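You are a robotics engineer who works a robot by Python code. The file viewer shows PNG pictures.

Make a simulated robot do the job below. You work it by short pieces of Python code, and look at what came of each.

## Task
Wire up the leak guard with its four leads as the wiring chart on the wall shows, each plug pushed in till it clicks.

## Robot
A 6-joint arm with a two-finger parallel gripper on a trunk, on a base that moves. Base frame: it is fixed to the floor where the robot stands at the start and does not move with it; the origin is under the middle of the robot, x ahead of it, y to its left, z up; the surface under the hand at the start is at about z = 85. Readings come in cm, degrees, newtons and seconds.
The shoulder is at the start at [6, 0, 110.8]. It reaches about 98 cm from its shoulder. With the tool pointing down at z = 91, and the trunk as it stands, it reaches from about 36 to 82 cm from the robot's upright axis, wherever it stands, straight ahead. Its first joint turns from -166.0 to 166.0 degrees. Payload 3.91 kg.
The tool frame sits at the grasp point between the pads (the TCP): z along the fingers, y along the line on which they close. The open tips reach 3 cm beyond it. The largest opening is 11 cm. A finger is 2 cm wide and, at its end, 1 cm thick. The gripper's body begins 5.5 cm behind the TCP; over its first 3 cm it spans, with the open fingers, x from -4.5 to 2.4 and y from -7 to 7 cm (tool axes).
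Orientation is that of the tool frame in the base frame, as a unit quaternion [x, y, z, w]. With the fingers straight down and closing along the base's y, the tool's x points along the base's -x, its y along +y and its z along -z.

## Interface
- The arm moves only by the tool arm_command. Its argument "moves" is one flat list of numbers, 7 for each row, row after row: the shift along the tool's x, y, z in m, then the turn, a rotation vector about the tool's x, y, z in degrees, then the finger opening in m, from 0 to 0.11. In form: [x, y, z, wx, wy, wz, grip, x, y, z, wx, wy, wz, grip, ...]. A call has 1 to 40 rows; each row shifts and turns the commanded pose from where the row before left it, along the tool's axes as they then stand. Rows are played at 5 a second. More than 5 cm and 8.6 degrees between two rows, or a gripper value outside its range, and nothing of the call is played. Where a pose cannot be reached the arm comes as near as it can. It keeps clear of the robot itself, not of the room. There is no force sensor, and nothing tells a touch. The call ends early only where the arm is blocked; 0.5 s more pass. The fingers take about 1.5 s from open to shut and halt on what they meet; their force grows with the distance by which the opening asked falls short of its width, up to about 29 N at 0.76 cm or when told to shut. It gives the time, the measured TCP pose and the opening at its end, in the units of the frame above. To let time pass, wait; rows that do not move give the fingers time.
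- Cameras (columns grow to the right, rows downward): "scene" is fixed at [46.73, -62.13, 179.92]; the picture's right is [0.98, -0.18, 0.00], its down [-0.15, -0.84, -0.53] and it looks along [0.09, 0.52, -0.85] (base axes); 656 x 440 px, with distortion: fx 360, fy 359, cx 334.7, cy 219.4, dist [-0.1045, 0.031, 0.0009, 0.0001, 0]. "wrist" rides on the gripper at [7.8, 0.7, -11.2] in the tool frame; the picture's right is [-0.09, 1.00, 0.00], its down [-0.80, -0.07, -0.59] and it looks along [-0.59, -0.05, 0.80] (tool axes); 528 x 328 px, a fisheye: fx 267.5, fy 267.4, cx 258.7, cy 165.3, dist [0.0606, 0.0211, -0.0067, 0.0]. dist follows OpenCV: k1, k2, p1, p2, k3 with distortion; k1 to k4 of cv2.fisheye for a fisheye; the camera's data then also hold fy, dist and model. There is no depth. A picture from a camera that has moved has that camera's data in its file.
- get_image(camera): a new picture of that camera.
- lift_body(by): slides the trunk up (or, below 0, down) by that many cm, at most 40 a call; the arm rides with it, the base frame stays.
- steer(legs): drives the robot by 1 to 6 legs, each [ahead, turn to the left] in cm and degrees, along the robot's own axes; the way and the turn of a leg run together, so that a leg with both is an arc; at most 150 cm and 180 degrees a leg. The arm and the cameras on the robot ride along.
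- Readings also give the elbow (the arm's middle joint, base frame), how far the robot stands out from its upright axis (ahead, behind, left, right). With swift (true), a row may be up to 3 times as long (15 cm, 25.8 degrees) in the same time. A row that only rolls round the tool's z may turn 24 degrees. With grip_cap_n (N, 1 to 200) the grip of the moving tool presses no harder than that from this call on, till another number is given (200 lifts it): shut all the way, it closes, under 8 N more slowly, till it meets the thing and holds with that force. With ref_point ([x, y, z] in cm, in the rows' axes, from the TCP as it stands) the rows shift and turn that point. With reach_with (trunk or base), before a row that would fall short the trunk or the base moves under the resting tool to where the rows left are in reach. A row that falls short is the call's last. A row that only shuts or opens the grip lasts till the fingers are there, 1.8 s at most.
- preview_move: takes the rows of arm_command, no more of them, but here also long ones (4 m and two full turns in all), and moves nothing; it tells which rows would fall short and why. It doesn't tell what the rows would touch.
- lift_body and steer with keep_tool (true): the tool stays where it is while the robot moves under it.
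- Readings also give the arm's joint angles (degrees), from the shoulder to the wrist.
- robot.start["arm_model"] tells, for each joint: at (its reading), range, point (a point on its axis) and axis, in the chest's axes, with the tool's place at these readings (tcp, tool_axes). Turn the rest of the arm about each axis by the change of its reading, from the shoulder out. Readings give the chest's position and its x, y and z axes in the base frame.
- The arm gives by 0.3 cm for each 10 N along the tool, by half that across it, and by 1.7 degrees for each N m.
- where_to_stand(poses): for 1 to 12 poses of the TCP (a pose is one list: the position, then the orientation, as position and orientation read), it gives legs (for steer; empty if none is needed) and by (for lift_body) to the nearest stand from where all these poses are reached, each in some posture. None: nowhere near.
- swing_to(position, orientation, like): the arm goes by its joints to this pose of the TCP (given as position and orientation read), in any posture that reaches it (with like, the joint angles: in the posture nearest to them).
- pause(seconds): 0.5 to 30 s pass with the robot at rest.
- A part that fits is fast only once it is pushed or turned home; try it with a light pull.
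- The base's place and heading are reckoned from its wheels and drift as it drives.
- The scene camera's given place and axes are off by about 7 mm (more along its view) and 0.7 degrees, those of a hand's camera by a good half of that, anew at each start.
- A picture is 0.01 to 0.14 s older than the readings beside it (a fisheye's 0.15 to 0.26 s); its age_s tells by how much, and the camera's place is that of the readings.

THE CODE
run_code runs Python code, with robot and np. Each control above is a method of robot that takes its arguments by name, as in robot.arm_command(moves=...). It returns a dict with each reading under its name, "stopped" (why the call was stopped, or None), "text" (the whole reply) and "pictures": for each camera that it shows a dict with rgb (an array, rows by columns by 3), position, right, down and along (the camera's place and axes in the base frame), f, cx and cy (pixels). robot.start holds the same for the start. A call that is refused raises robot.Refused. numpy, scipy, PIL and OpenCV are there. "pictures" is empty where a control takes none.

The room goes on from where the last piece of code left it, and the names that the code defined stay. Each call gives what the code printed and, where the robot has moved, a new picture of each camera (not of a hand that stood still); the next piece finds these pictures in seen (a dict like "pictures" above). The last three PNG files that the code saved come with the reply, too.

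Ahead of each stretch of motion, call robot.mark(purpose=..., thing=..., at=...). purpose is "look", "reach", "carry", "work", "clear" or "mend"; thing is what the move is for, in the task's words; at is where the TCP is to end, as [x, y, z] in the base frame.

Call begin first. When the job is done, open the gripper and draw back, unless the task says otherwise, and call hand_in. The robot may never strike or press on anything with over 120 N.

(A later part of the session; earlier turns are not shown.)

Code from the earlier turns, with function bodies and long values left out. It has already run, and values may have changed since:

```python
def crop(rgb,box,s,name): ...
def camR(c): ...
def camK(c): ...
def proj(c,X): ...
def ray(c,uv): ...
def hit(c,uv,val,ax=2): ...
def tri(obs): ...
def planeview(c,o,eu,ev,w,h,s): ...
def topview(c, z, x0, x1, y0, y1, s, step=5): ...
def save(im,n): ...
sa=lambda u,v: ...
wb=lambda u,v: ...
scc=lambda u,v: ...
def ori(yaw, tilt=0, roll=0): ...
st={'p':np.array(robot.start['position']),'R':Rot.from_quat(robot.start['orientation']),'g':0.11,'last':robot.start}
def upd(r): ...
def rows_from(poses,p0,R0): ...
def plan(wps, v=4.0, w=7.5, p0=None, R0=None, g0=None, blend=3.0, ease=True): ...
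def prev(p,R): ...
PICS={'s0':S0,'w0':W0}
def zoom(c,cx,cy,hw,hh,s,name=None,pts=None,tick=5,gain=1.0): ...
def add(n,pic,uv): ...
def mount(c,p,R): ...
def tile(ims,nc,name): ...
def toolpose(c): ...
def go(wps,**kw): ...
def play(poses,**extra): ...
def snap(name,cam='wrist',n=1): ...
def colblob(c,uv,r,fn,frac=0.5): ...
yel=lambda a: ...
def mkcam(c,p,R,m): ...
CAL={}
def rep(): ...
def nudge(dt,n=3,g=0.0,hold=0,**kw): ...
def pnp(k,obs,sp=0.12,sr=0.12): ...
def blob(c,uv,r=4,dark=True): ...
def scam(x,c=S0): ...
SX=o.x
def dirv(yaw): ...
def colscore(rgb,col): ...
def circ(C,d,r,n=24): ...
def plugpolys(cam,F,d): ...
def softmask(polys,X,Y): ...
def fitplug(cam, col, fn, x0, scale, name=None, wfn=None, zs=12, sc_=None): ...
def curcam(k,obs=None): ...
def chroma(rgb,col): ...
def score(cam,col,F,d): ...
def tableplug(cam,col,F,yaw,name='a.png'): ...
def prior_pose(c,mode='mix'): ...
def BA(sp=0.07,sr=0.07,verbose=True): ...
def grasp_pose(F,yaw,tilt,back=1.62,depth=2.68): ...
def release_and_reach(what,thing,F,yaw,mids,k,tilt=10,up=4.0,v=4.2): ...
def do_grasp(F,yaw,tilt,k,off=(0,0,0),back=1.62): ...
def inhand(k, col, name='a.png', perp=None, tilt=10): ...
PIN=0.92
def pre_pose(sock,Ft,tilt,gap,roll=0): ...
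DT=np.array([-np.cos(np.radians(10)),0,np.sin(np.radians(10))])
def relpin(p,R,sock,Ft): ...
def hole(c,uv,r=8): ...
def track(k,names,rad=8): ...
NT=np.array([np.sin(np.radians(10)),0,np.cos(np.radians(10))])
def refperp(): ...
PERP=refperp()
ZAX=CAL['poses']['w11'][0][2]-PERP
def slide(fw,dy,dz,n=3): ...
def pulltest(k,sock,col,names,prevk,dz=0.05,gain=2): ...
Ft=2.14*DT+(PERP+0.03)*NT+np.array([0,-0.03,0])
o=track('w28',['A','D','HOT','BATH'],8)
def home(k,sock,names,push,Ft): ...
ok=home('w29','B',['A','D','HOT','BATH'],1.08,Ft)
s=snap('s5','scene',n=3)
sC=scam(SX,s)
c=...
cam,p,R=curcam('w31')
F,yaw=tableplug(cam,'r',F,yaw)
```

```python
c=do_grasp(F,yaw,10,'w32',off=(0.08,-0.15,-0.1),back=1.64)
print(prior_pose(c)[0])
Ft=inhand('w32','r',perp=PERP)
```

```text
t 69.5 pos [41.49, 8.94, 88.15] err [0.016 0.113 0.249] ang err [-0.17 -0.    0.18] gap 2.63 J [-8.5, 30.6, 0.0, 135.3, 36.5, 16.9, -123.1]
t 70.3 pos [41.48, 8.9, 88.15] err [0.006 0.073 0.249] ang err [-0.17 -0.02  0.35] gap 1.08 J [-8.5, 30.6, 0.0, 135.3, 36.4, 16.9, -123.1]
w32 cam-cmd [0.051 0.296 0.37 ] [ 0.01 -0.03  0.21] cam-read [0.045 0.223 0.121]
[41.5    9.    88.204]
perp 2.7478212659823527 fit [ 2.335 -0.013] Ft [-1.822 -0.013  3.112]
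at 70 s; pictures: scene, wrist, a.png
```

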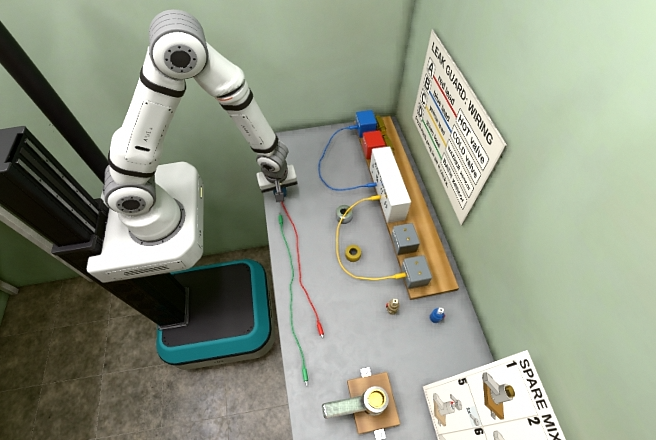

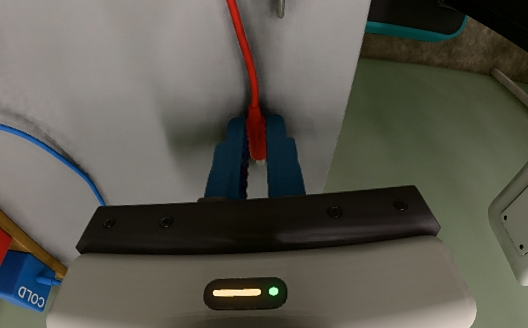

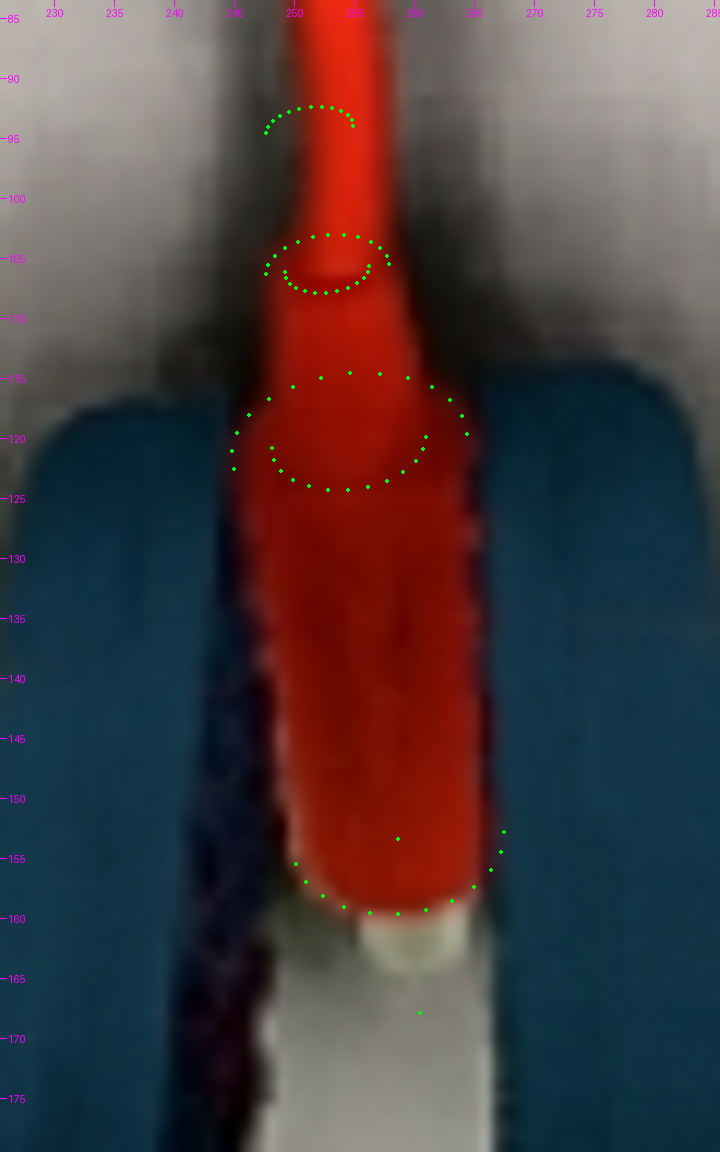

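```python
Ft=inhand('w32','r',perp=PERP+0.05); Ft[1]=-0.015
def carry(thing,sock,Ft,mids,k,names,yoff=0.0,gap=0.65,gain=1.8):
    Pp,Pr=pre_pose(sock,Ft,10,gap); Pp=Pp+[0,yoff,0]
    robot.mark(purpose='carry',thing=thing,at=list(map(float,Pp)))
    go([(a,b,0) for a,b in mids]+[(Pp+[-2.2,0,0.4],Pr,0),(Pp,Pr,0)],v=3.2,blend=1.8,hold=2)
    c=snap(k,n=3); o=track(k,names+[sock],8); print(o); h=o.pop(sock)
    cam,p,R=curcam(k,o); e=relpin(p,R,sock,Ft); print('hole seen',h,'predicted',proj(cam,CAL['pts'][sock]))
    zoom(c,257,140,25,50,12,'a.png',gain=gain,pts=np.r_[np.concatenate(plugpolys(CAL['ct'],Ft,DT)),[proj(cam,CAL['pts'][sock])],[proj(CAL['ct'],Ft+PIN*DT)]])
    return e
p0=st['cp'].copy()
e=carry('red lead plug to HOT valve socket','HOT',Ft,[(p0+[0.8,1.0,5.5],ori(88,10)),((56,19,96),ori(30,10))],'w33',['A','D'],yoff=-0.05)
```

```text
perp 2.7978212659823525 fit [ 2.373 -0.018] Ft [-1.851 -0.018  3.167]
t 74.3 pos [67.81, 21.02, 91.57] err [-0.058  0.075 -0.184] ang err [-0.15 -0.21 -0.15] gap 1.07 J [-19.9, 48.3, 0.0, 85.1, -5.7, 37.3, 23.8]
w33 cam-cmd [-0.093  0.264  0.027] [ 0.05 -0.01 -0.22] cam-read [-0.035  0.189  0.211]
{'A': array([117.49 , 179.613]), 'HOT': array([257.563, 170.457])}
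w33 pose [67.916 21.203 91.706] minus cmd [ 0.048  0.258 -0.048] res [0. 0.] sd [0.079 0.069 0.073]
hole - pin tip (base) [ 0.596 -0.189  0.041]
hole seen [257.563 170.457] predicted [257.893 169.401]
at 74 s; pictures: scene, wrist, a.png
```

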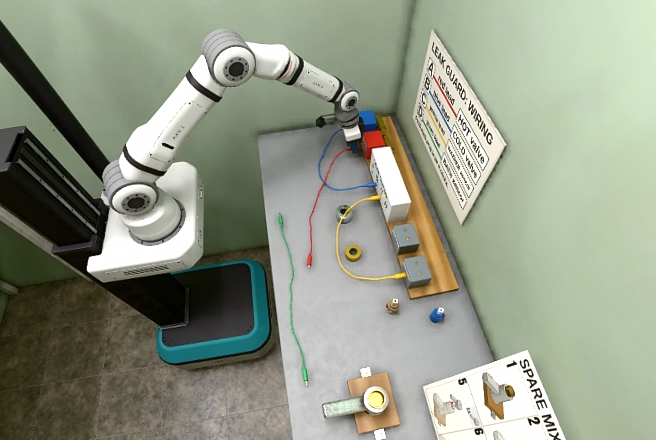

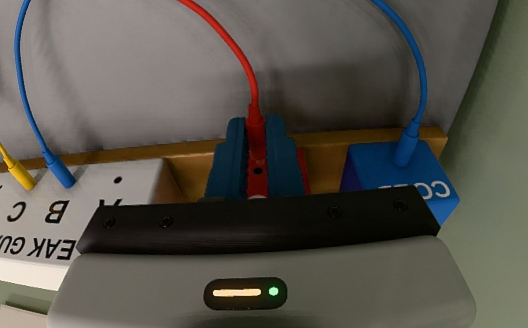

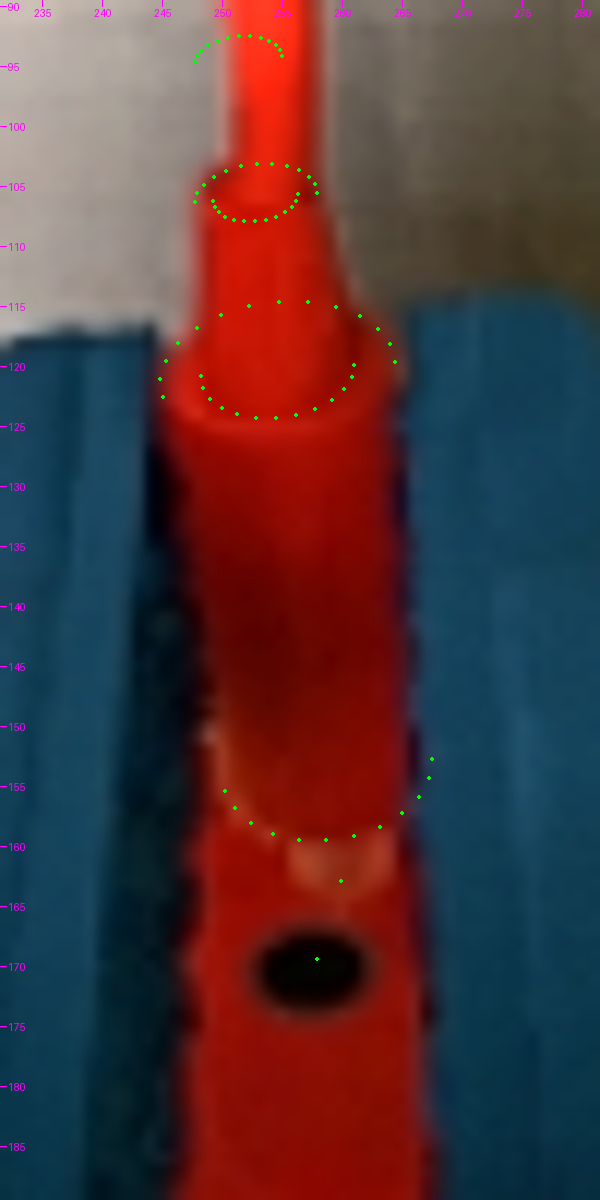

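```python
o=track('w33',['A','HOT'],8); cam,p,R=curcam('w33',o); e=relpin(p,R,'HOT',Ft)
assert abs(e[2])<0.18
robot.mark(purpose='work',thing='red lead plug into HOT valve socket',at=[69.45,20.95,91.75])
r=slide(e[0]+0.62,e[1],e[2]*0.7,4)
c=snap('w34',n=3)
o=track('w34',['A'],8)
cam,p,R=curcam('w34',o); e=relpin(p,R,'HOT',Ft)
tile([zoom(PICS['w33'],257,135,25,45,12,gain=2.2),zoom(c,257,135,25,45,12,gain=2.2)],2,'a.png')
```

```text
w33 pose [67.851 21.23  91.693] minus cmd [-0.017  0.285 -0.061] res [ 0.   0.3  0.  -0.3] sd [0.039 0.021 0.037]
hole - pin tip (base) [ 0.662 -0.216  0.054]
t 75.8 pos [68.93, 20.77, 91.86] err [-0.22   0.042  0.068] ang err [ 0.06  0.13 -0.02] gap 1.07 J [-19.3, 49.6, 0.0, 82.2, -5.0, 39.0, 22.4]
w34 cam-cmd [-0.157  0.16  -0.045] [ 0.07  0.19 -0.14] cam-read [ 0.062  0.119 -0.113]
w34 pose [68.931 20.917 91.696] minus cmd [-0.219  0.188 -0.096] res [ 0. -0.] sd [0.075 0.069 0.075]
hole - pin tip (base) [-0.405  0.085  0.067]
at 76 s; pictures: scene, wrist, a.png
```

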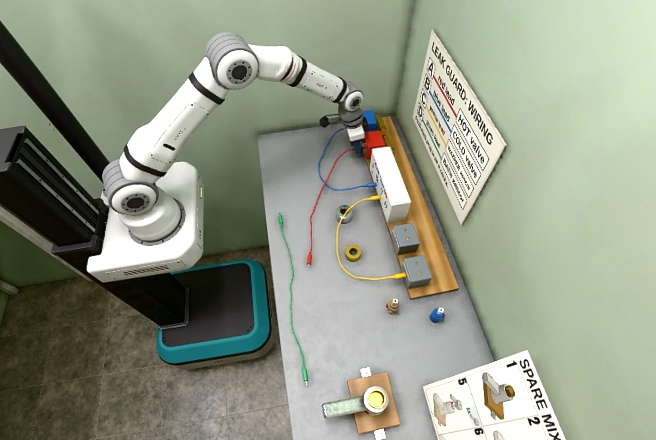

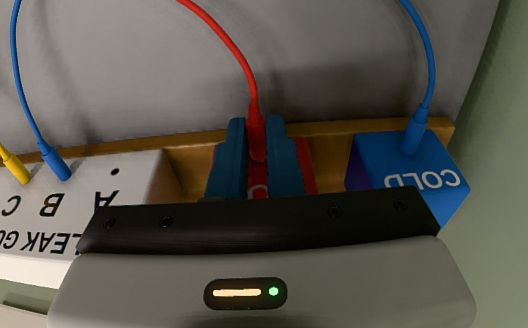

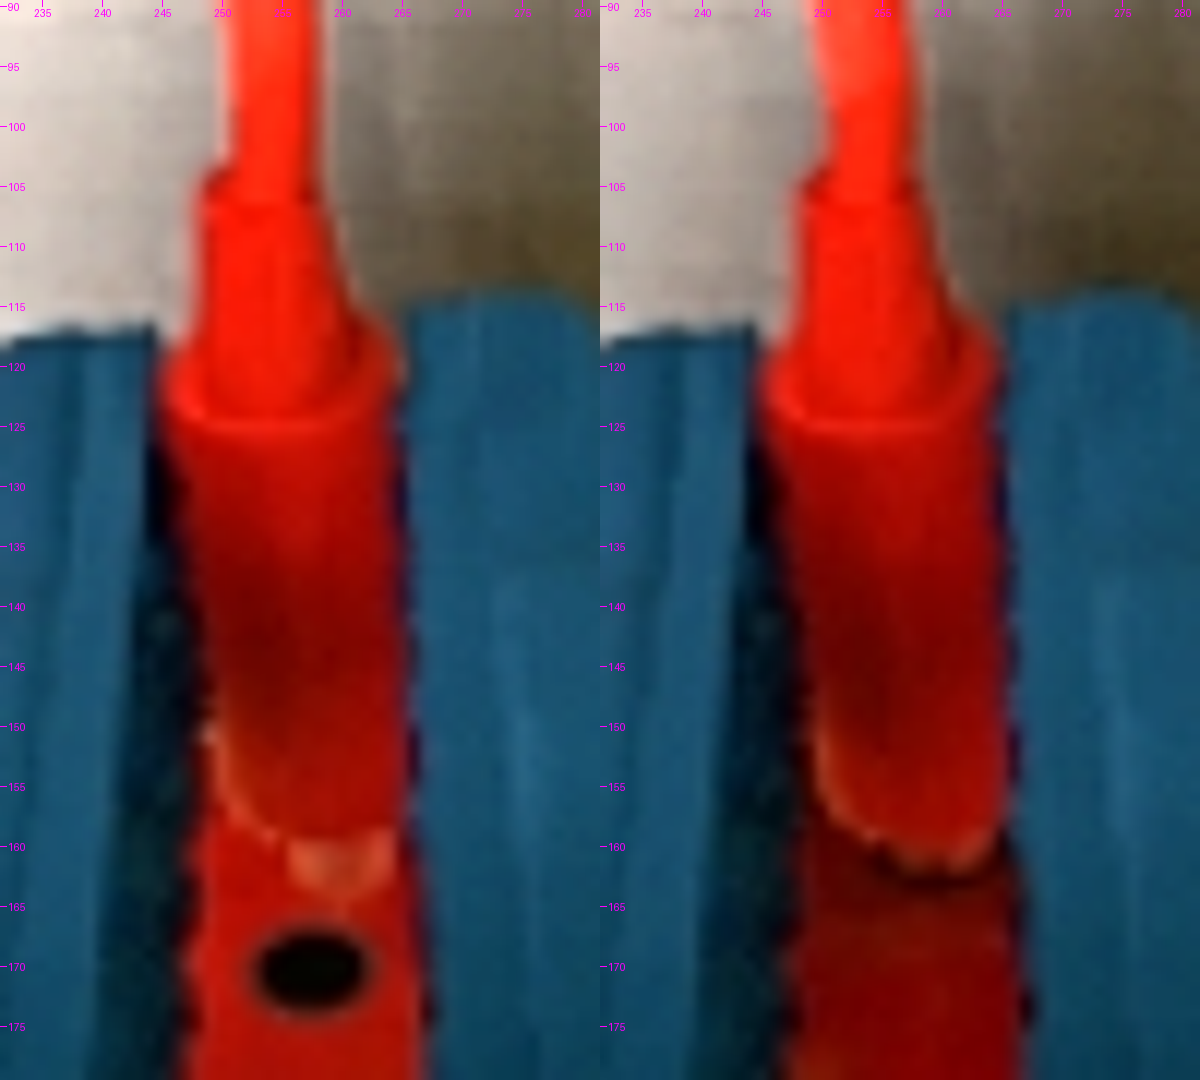

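```python
ok=home('w35','HOT',['A'],1.2,Ft)
if ok:
    robot.mark(purpose='work',thing='light pull on the red plug in HOT socket',at=[68.8,20.75,91.8])
    pulltest('w36','HOT','r',['A'],'w35',gain=2.2)
s=snap('s6','scene',n=3); sC=scam(SX,s)
save(topview(sC,85.35,35,85,-55,40,14),'b.png')
zoom(sC,310,260,15,15,24,'c.png')
```

```text
t 77.1 pos [69.56, 20.91, 91.79] err [-0.79   0.172  0.028] ang err [-0.17  0.82 -0.04] gap 1.07 J [-19.0, 50.8, 0.0, 79.8, -4.5, 40.9, 21.7]
w35 cam-cmd [-0.777  0.151 -0.032] [-0.14  0.72 -0.1 ] cam-read [ 0.013 -0.021 -0.06 ]
w35 pose [69.552 20.958 91.698] minus cmd [-0.798  0.22  -0.064] res [ 0. -0.] sd [0.073 0.07  0.076]
hole - pin tip (base) [-0.996  0.054  0.101]
t 77.8 pos [69.53, 20.91, 91.76] err [-0.02   0.172 -0.052] ang err [-0.04  0.13 -0.14] gap 1.07 J [-19.1, 50.1, 0.0, 81.1, -4.9, 39.5, 22.1]
t 78.8 pos [68.86, 20.77, 91.74] err [ 0.06   0.032 -0.072] ang err [ 0.29 -0.44  0.  ] gap 1.17 J [-19.2, 49.1, 0.0, 83.2, -5.0, 37.8, 22.3]
w36 cam-cmd [ 0.139 -0.006 -0.022] [ 0.27 -0.43  0.05] cam-read [ 0.079 -0.038  0.05 ]
w36 pose [68.969 20.857 91.742] minus cmd [ 0.169  0.118 -0.069] res [0. 0.] sd [0.076 0.068 0.075]
hole in tool [-2.292  0.118  3.256]
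at 79 s; pictures: scene, wrist, a.png, b.png, c.png
```

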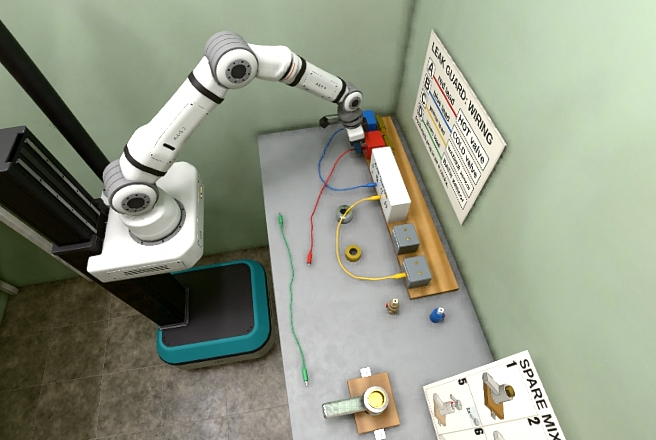

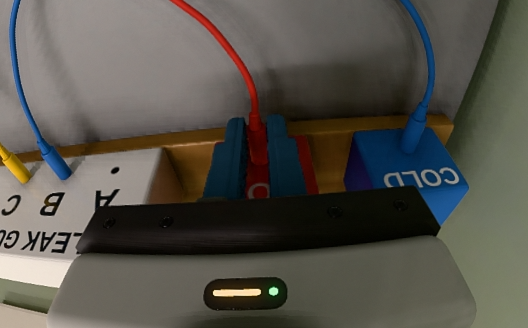

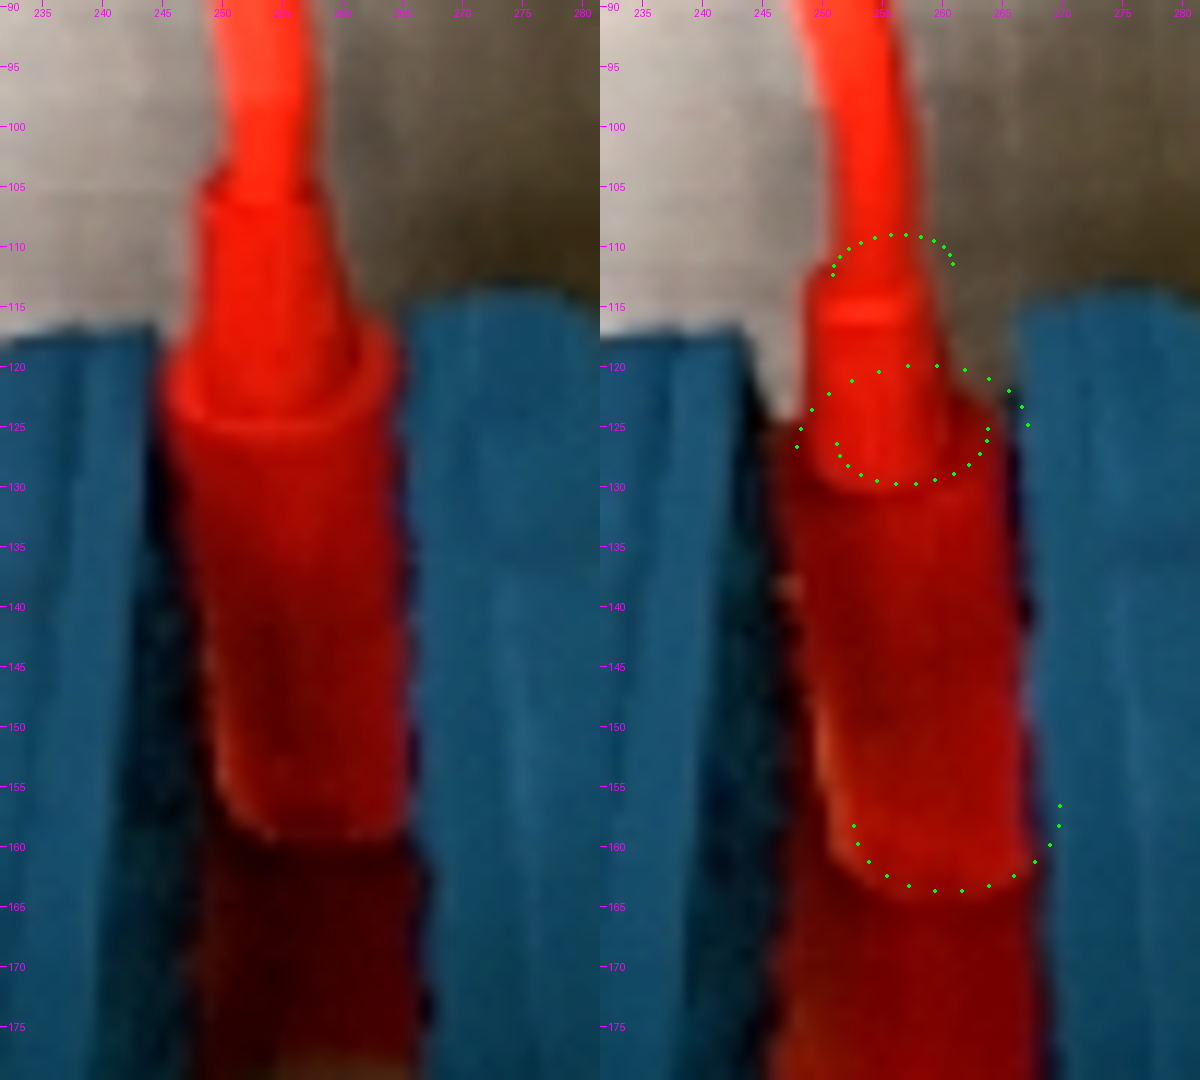

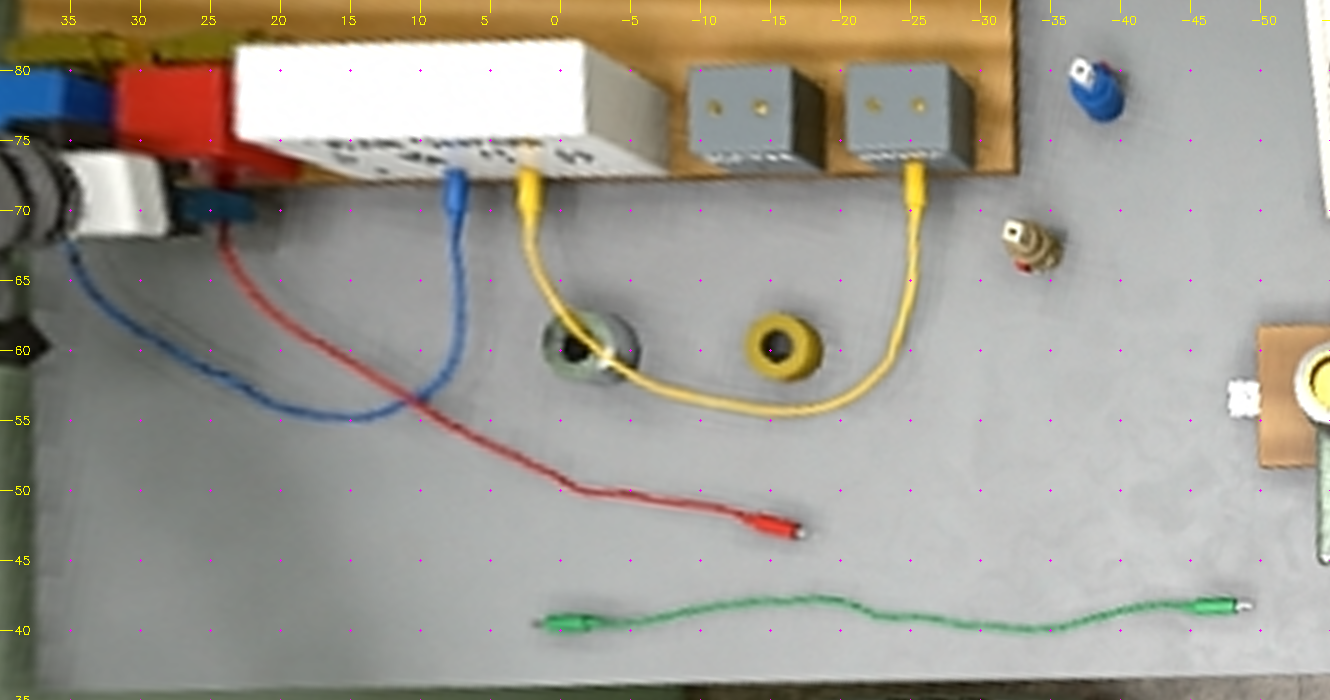

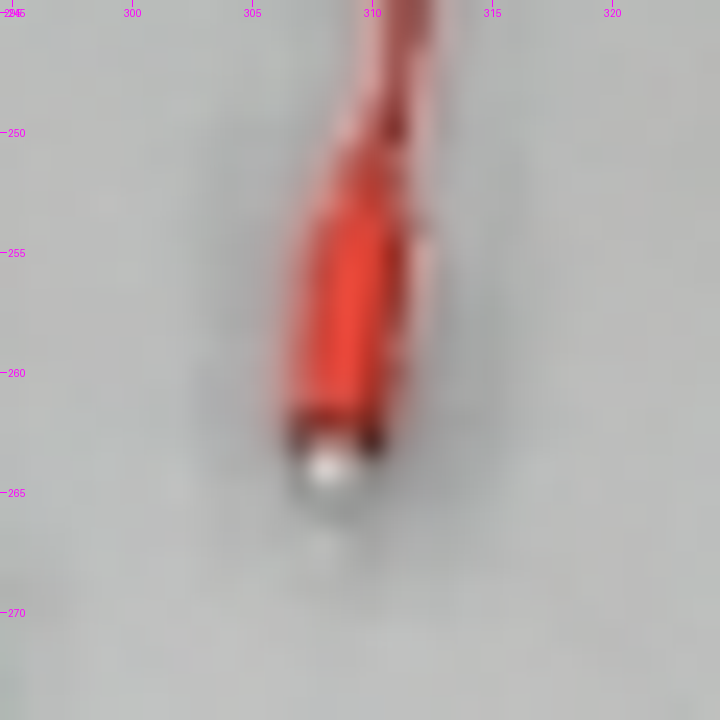

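```python
F=hit(sC,np.array([308.4,262.5]),ZAX); B=hit(sC,np.array([309.5,254.0]),ZAX); yaw=np.degrees(np.arctan2(*(F-B)[1::-1])); print(F,B,yaw)
c=release_and_reach('red plug in HOT socket','red lead, second plug',F,yaw,[((62,14,97.5),ori(-18,10)),((49,-11,95.5),ori(yaw+10,10))],'w37')
cam,p,R=curcam('w37'); F,yaw=tableplug(cam,'r',F,yaw)
```

```text
[ 47.032 -16.771  85.362] [ 47.733 -14.127  85.362] -104.84989689387929
t 79.6 pos [68.8, 20.71, 91.82] err [ 0.    -0.028  0.008] ang err [-0.17  0.01  0.08] gap 2.56 J [-19.3, 49.2, 0.0, 82.9, -5.2, 38.7, 22.4]
t 83.6 pos [47.5, -14.73, 91.98] err [-0.067  0.025 -0.021] ang err [-0.05  0.12  0.24] gap 2.79 J [14.9, 30.5, 0.0, 122.2, -21.2, 28.9, 108.5]
w37 cam-cmd [-0.132  0.106 -0.029] [-0.09 -0.02  0.03] cam-read [-0.066  0.081 -0.008]
plug front [ 46.894 -16.809] yaw -106.20163093586176
at 84 s; pictures: scene, wrist, a.png
```

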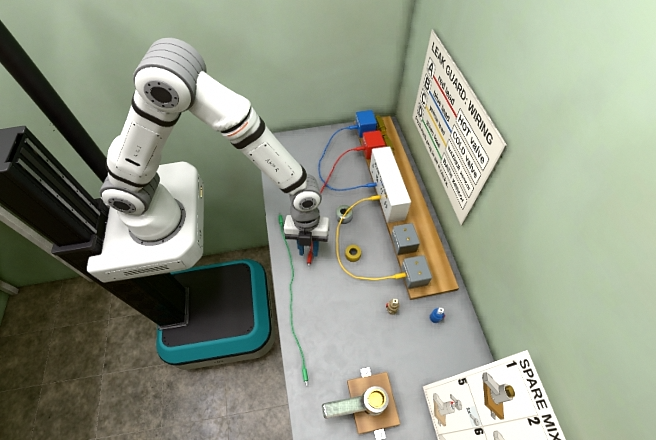

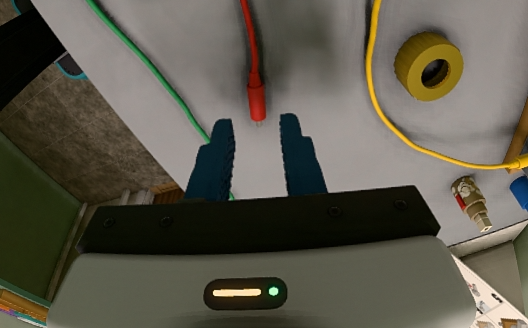

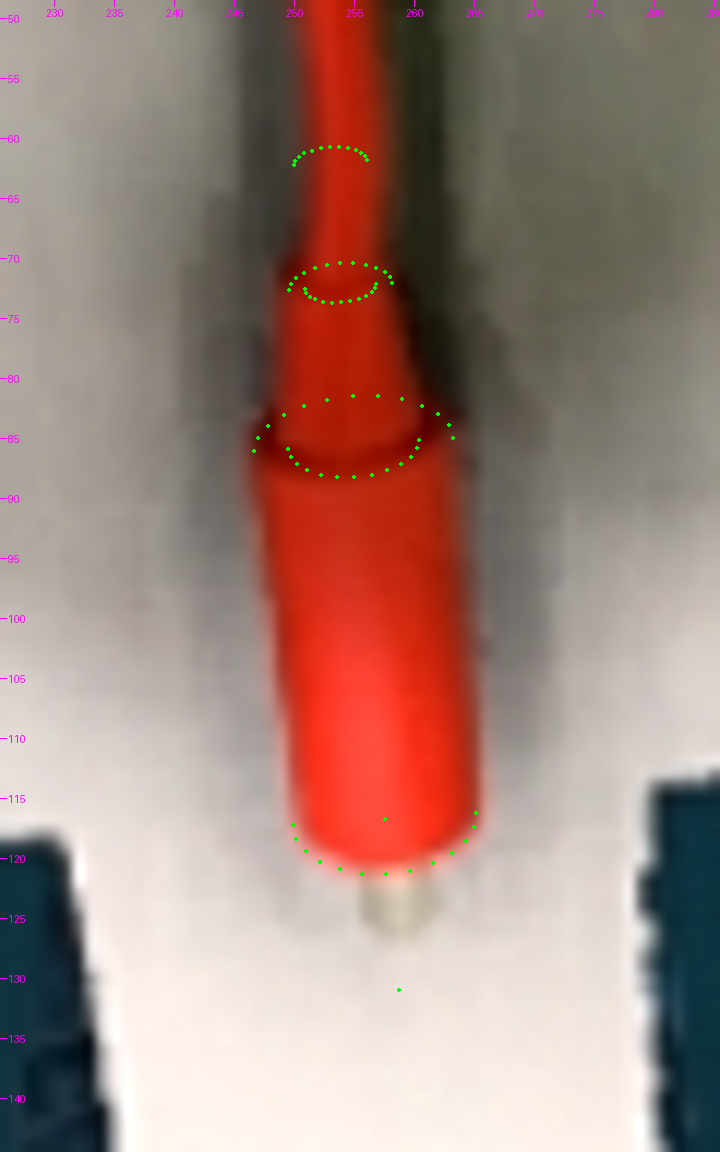

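```python
c=do_grasp(F,yaw,10,'w38',off=(0.08,-0.05,-0.1),back=1.62)
print(prior_pose(c)[0])
Ft=inhand('w38','r',perp=PERP+0.03)
```

```text
t 84.7 pos [47.59, -14.89, 88.14] err [ 0.034 -0.033  0.239] ang err [-0.08 -0.01  0.13] gap 2.63 J [15.0, 35.7, 0.0, 121.8, -24.9, 24.7, 114.0]
t 85.5 pos [47.54, -14.78, 88.12] err [-0.016  0.077  0.219] ang err [-0.24  0.01  0.13] gap 1.11 J [14.8, 35.7, 0.0, 121.8, -25.0, 24.8, 114.2]
w38 cam-cmd [-0.094  0.2    0.37 ] [-0.26 -0.    0.13] cam-read [-0.078  0.123  0.151]
[ 47.505 -14.725  88.188]
perp 2.7778212659823525 fit [ 2.131 -0.009] Ft [-1.616 -0.009  3.106]
at 86 s; pictures: scene, wrist, a.png
```

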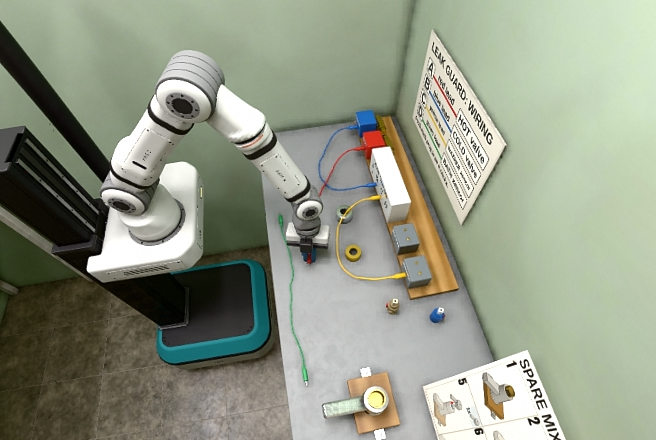

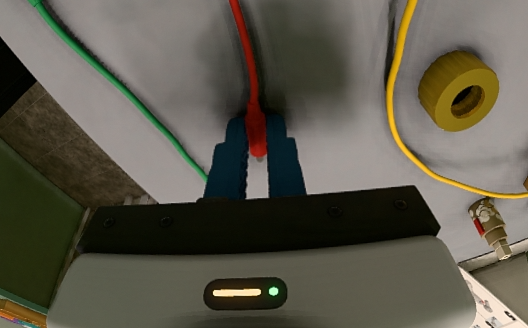

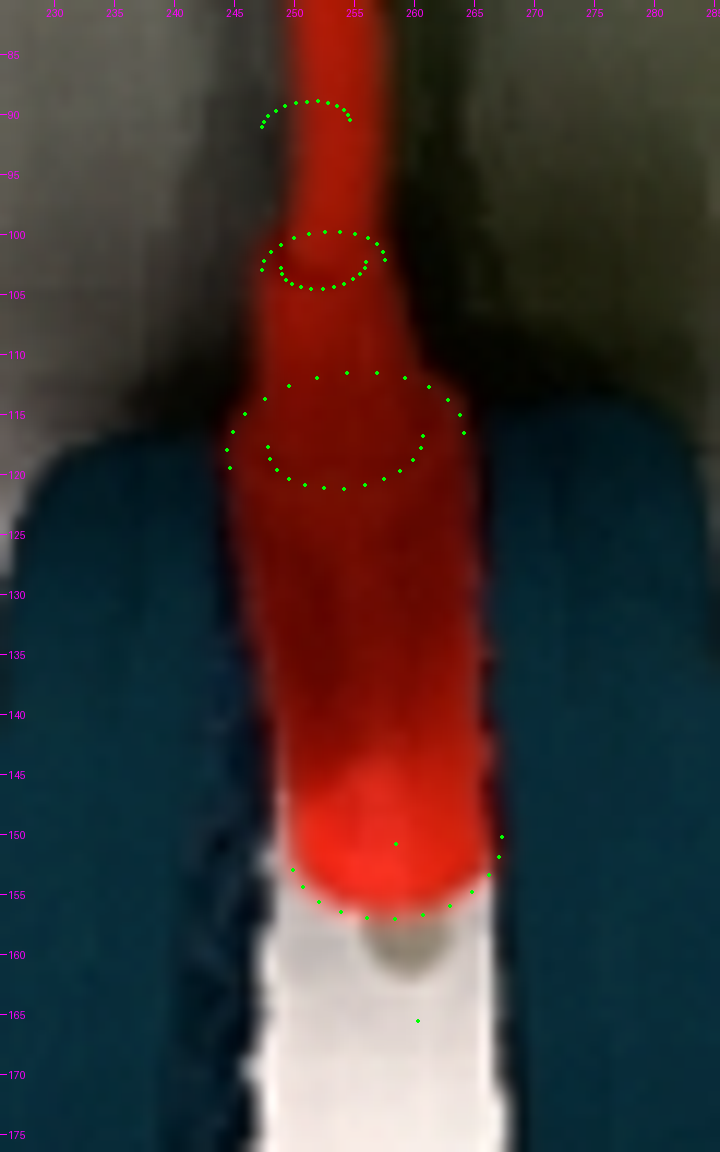

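```python
Ft=2.08*DT+(PERP+0.03)*NT+np.array([0,-0.02,0])
p0=st['cp'].copy()
e=carry('red lead plug to socket A','A',Ft,[(p0+[0.6,1.2,5.5],ori(-94,10)),((54,1,96),ori(-35,10)),((61.5,9.6,95),ori(-4,10))],'w39',['D','BATH'],yoff=-0.03)
o=track('w39',['A','D','BATH'],8); cam,p,R=curcam('w39',o); e=relpin(p,R,'A',Ft)
```

```text
t 90.0 pos [68.35, 9.95, 91.53] err [ 0.062  0.024 -0.193] ang err [-0.17  0.01  0.08] gap 1.04 J [-9.7, 45.7, 0.0, 90.6, -3.2, 33.8, 11.5]
w39 cam-cmd [-0.049  0.042 -0.089] [-0.16 -0.01  0.1 ] cam-read [-0.111  0.018  0.103]
{'D': array([ 76.413, 180.711]), 'A': array([258.968, 168.175])}
w39 pose [68.341 10.017 91.547] minus cmd [ 0.053  0.091 -0.176] res [0. 0.] sd [0.073 0.082 0.069]
hole - pin tip (base) [ 0.597 -0.051  0.176]
hole seen [258.968 168.175] predicted [259.42 168.09]
w39 pose [68.315 10.049 91.566] minus cmd [ 0.027  0.123 -0.157] res [ 0. -0.  0.  0.] sd [0.037 0.02  0.035]
hole - pin tip (base) [ 0.623 -0.083  0.157]
at 90 s; pictures: scene, wrist, a.png
```

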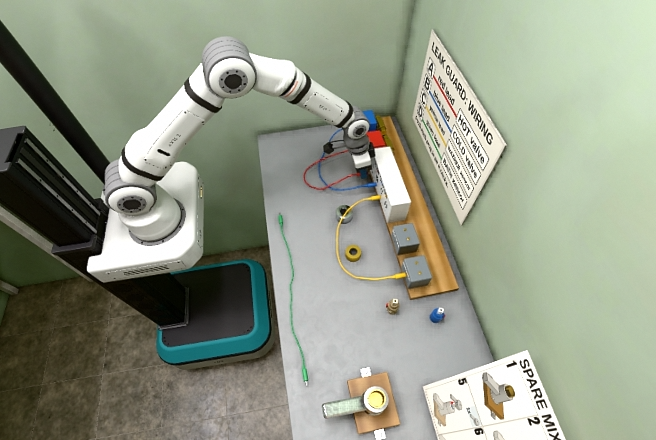

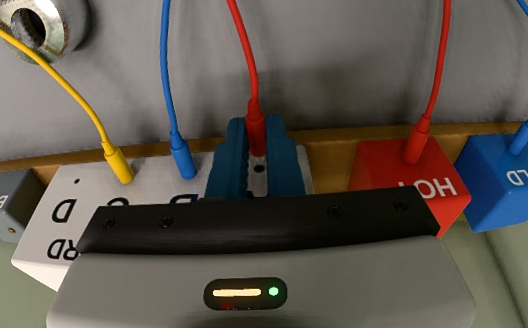

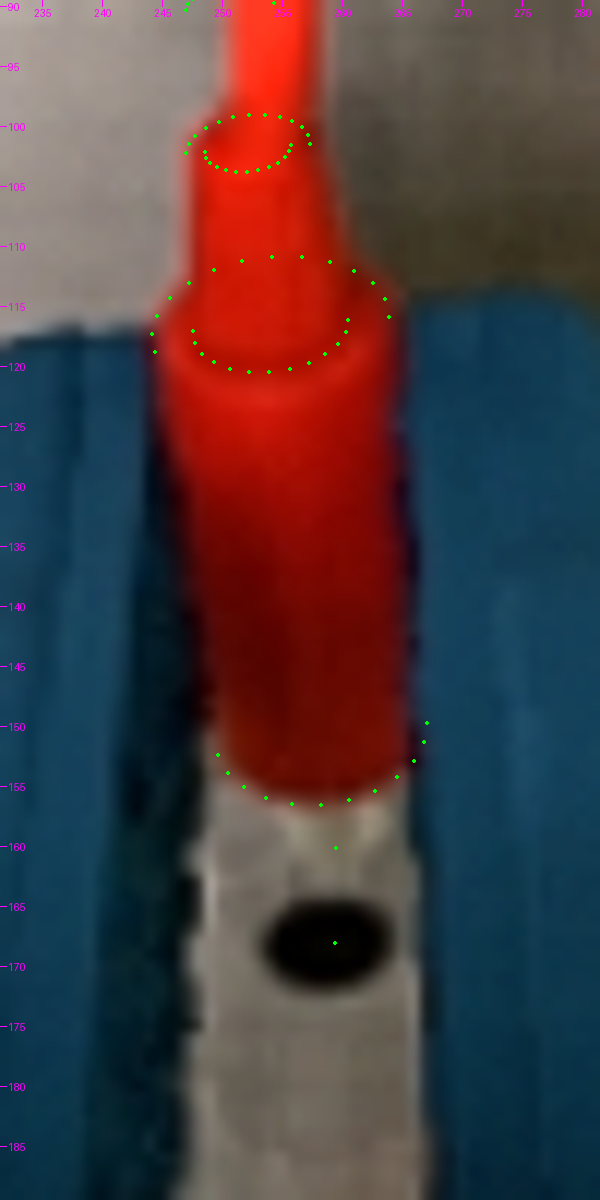

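```python
robot.mark(purpose='work',thing='red lead plug into socket A',at=[69.85,9.95,91.72])
r=slide(1.28,-0.09,0.11,4)
c=snap('w40',n=3)
o=track('w40',['D'],8)
cam,p,R=curcam('w40',o); e=relpin(p,R,'A',Ft)
tile([zoom(PICS['w39'],257,135,25,45,12,gain=2.2),zoom(c,257,135,25,45,12,gain=2.2)],2,'a.png')
```

```text
t 91.4 pos [69.23, 9.8, 91.71] err [-0.338 -0.036 -0.123] ang err [-0.28  0.24 -0.05] gap 1.04 J [-9.4, 46.9, 0.0, 88.0, -3.0, 35.5, 11.1]
w40 cam-cmd [-0.205  0.043 -0.082] [-0.26  0.19 -0.04] cam-read [0.134 0.079 0.041]
w40 pose [69.288  9.889 91.66 ] minus cmd [-0.281  0.052 -0.173] res [ 0. -0.] sd [0.07  0.083 0.07 ]
hole - pin tip (base) [-0.339  0.089  0.074]
at 91 s; pictures: scene, wrist, a.png
```

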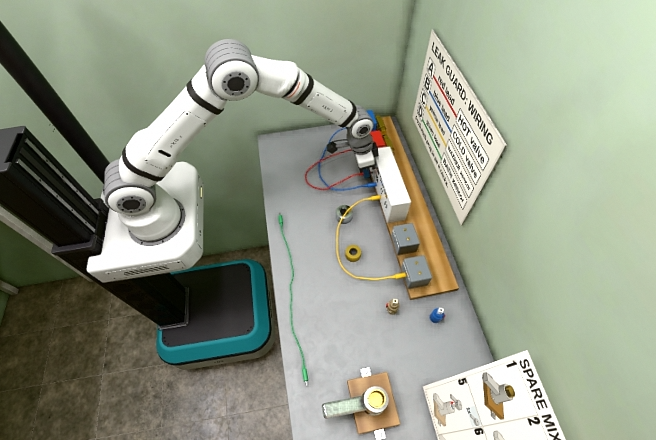

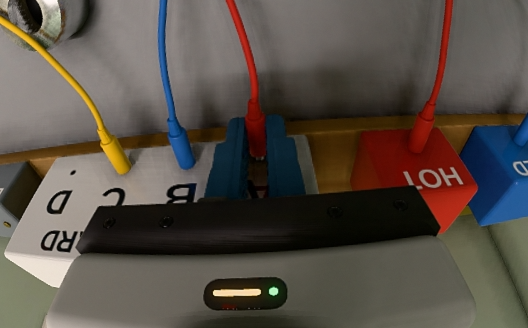

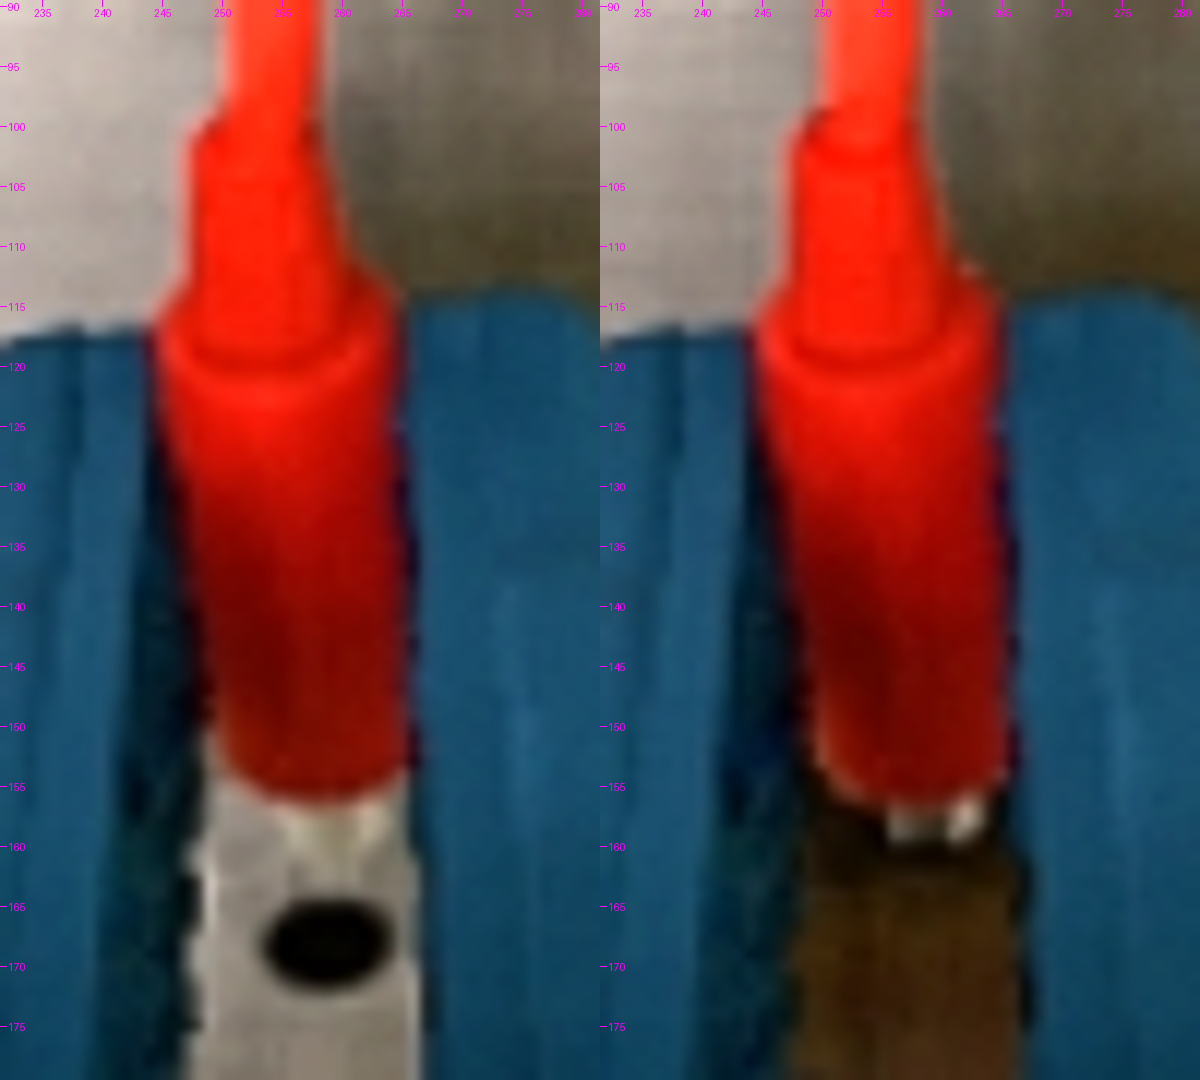

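```python
ok=home('w41','A',['D'],1.2,Ft)
if ok:
    robot.mark(purpose='work',thing='light pull on the red plug in socket A',at=[69.2,9.85,91.8])
    pulltest('w42','A','r',['D'],'w41',gain=2.2,dz=0.02)
s=snap('s7','scene',n=3); sC=scam(SX,s)
save(topview(sC,85.35,35,85,-55,40,14),'b.png')
```

```text
t 92.7 pos [70.09, 9.83, 91.76] err [-0.678 -0.016 -0.043] ang err [-0.28  0.94 -0.05] gap 1.04 J [-9.3, 48.1, 0.0, 85.4, -2.7, 37.7, 10.7]
w41 cam-cmd [-0.737  0.054 -0.023] [-0.35  0.98  0.06] cam-read [-0.059  0.07   0.02 ]
w41 pose [69.999  9.88  91.687] minus cmd [-0.77   0.033 -0.116] res [ 0. -0.] sd [0.067 0.084 0.072]
hole - pin tip (base) [-1.013  0.098  0.086]
t 93.4 pos [70.05, 9.82, 91.73] err [ 0.082 -0.026 -0.093] ang err [-0.18  0.24  0.08] gap 1.04 J [-9.3, 47.5, 0.0, 86.6, -2.8, 36.2, 10.7]
t 94.5 pos [69.24, 9.85, 91.73] err [ 0.022  0.004 -0.093] ang err [-0.05  0.13 -0.03] gap 1.18 J [-9.4, 46.7, 0.0, 88.4, -2.8, 35.1, 11.0]
w42 cam-cmd [ 0.12   0.039 -0.238] [-0.14  0.04 -0.06] cam-read [ 0.099  0.036 -0.145]
w42 pose [69.279  9.901 91.615] minus cmd [ 0.061  0.055 -0.208] res [ 0. -0.] sd [0.07  0.083 0.07 ]
hole in tool [-2.161  0.051  3.088]
at 95 s; pictures: scene, wrist, a.png, b.png
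```

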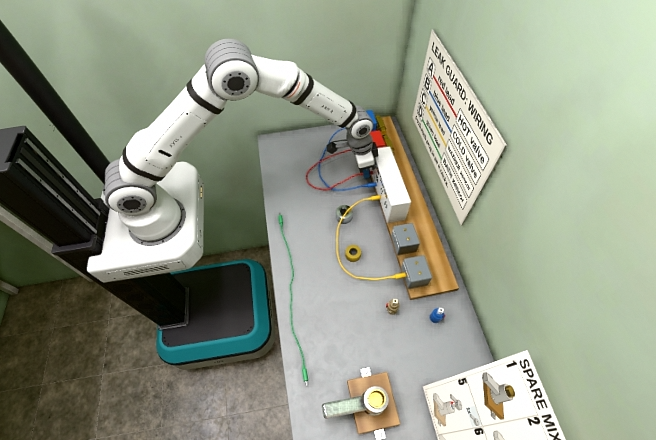

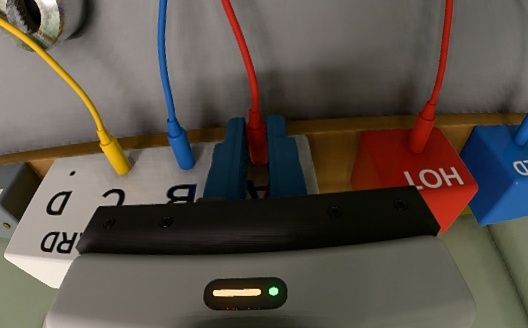

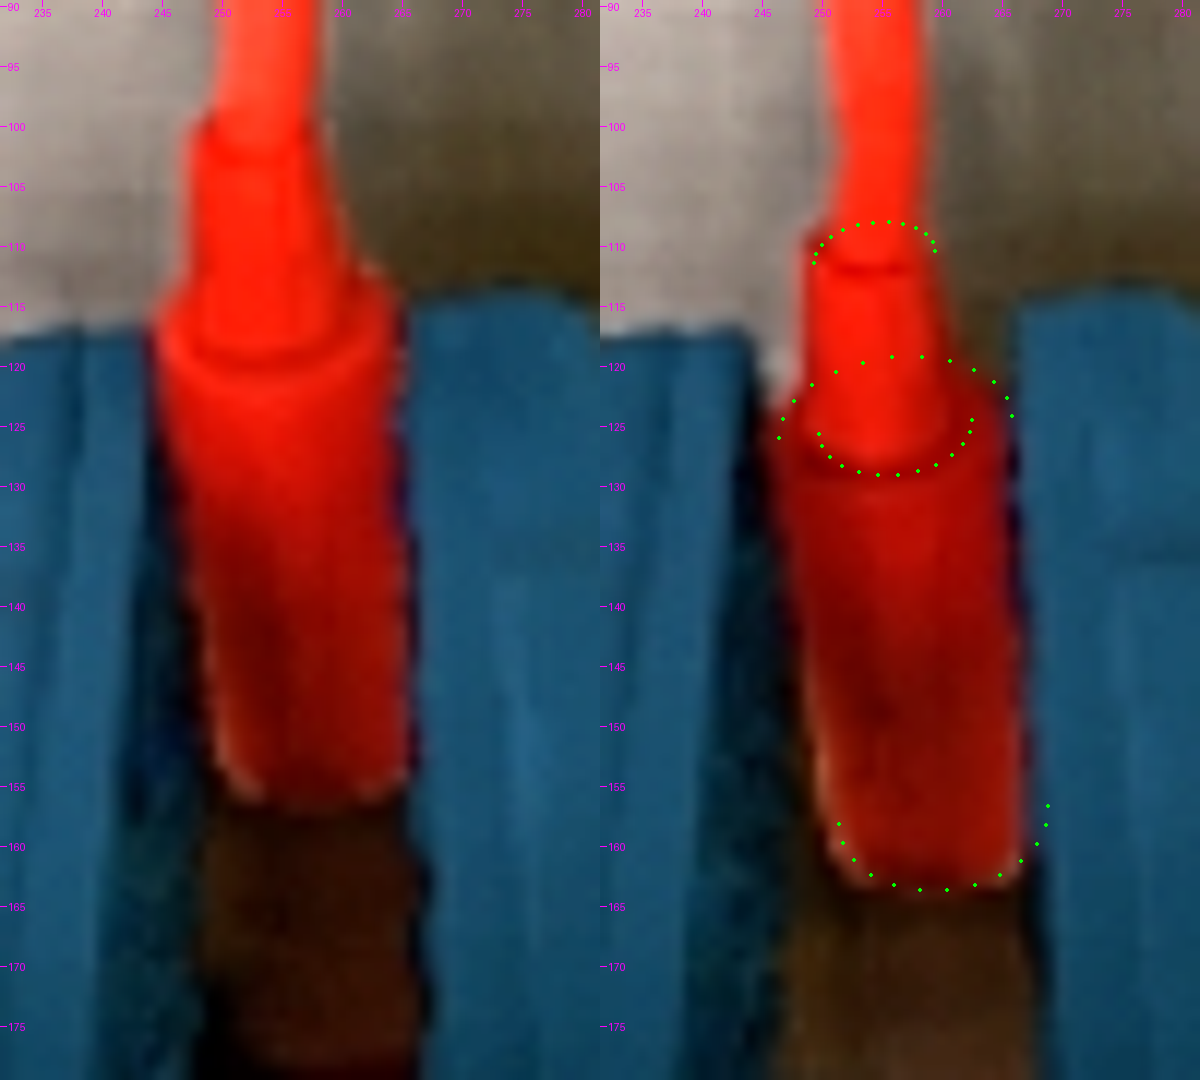

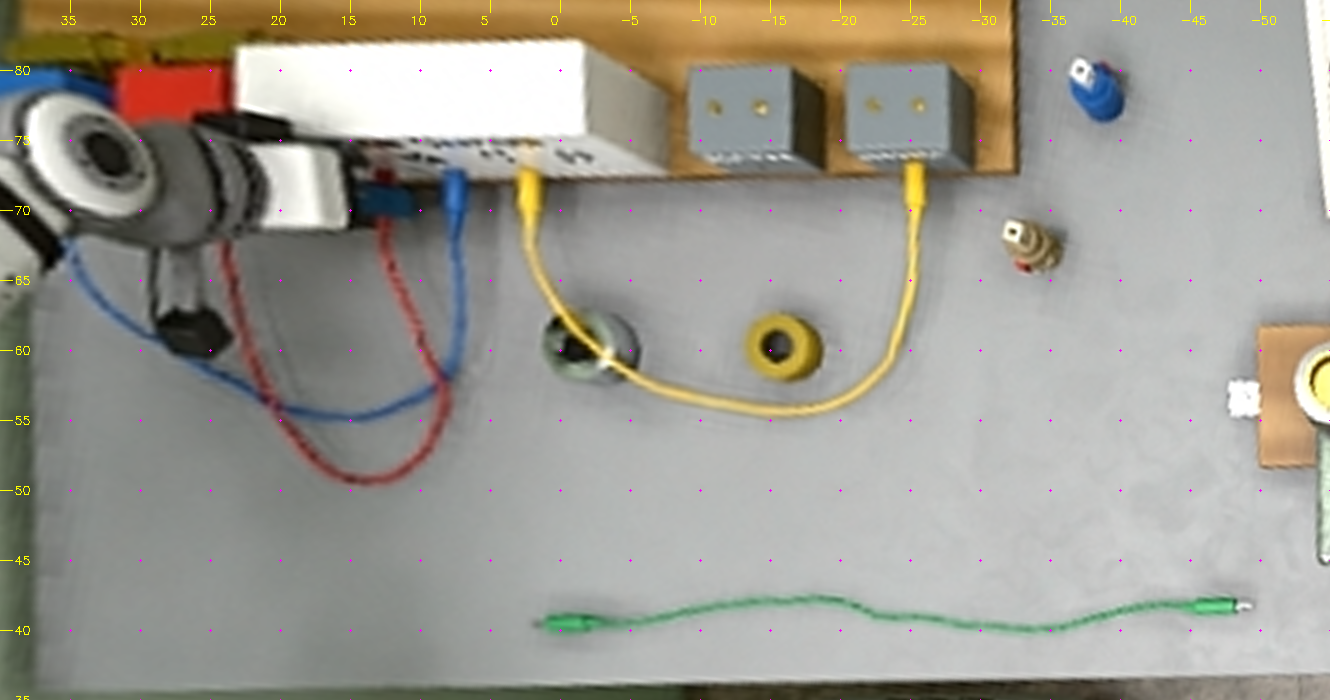

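```python
cam=mkcam(PICS['w26'],*prior_pose(PICS['w26']),CAL['m'])
F=np.array([40.5,0.75,ZAX]); yaw=90
c=release_and_reach('red plug in socket A','green lead, left plug',F,yaw,[((62,8,97.5),ori(15,10)),((43,-0.8,95.5),ori(82,10))],'w43')
cam,p,R=curcam('w43'); F,yaw=tableplug(cam,'g',F,yaw)
```

```text
t 95.3 pos [69.19, 9.8, 91.53] err [-0.028 -0.046 -0.293] ang err [-0.05  0.13 -0.03] gap 2.55 J [-9.4, 46.7, 0.0, 88.6, -2.8, 35.0, 11.0]
t 98.8 pos [40.35, -1.33, 91.97] err [-0.15   0.005 -0.031] ang err [0.06 0.15 0.09] gap 2.77 J [8.1, 23.5, 0.0, 138.0, 27.1, 22.3, -123.6]
w43 cam-cmd [-0.014  0.062  0.017] [ 0.12  0.06 -0.08] cam-read [0.136 0.057 0.049]
plug front [40.515  1.151] yaw 89.96125279610217
at 99 s; pictures: scene, wrist, a.png
```

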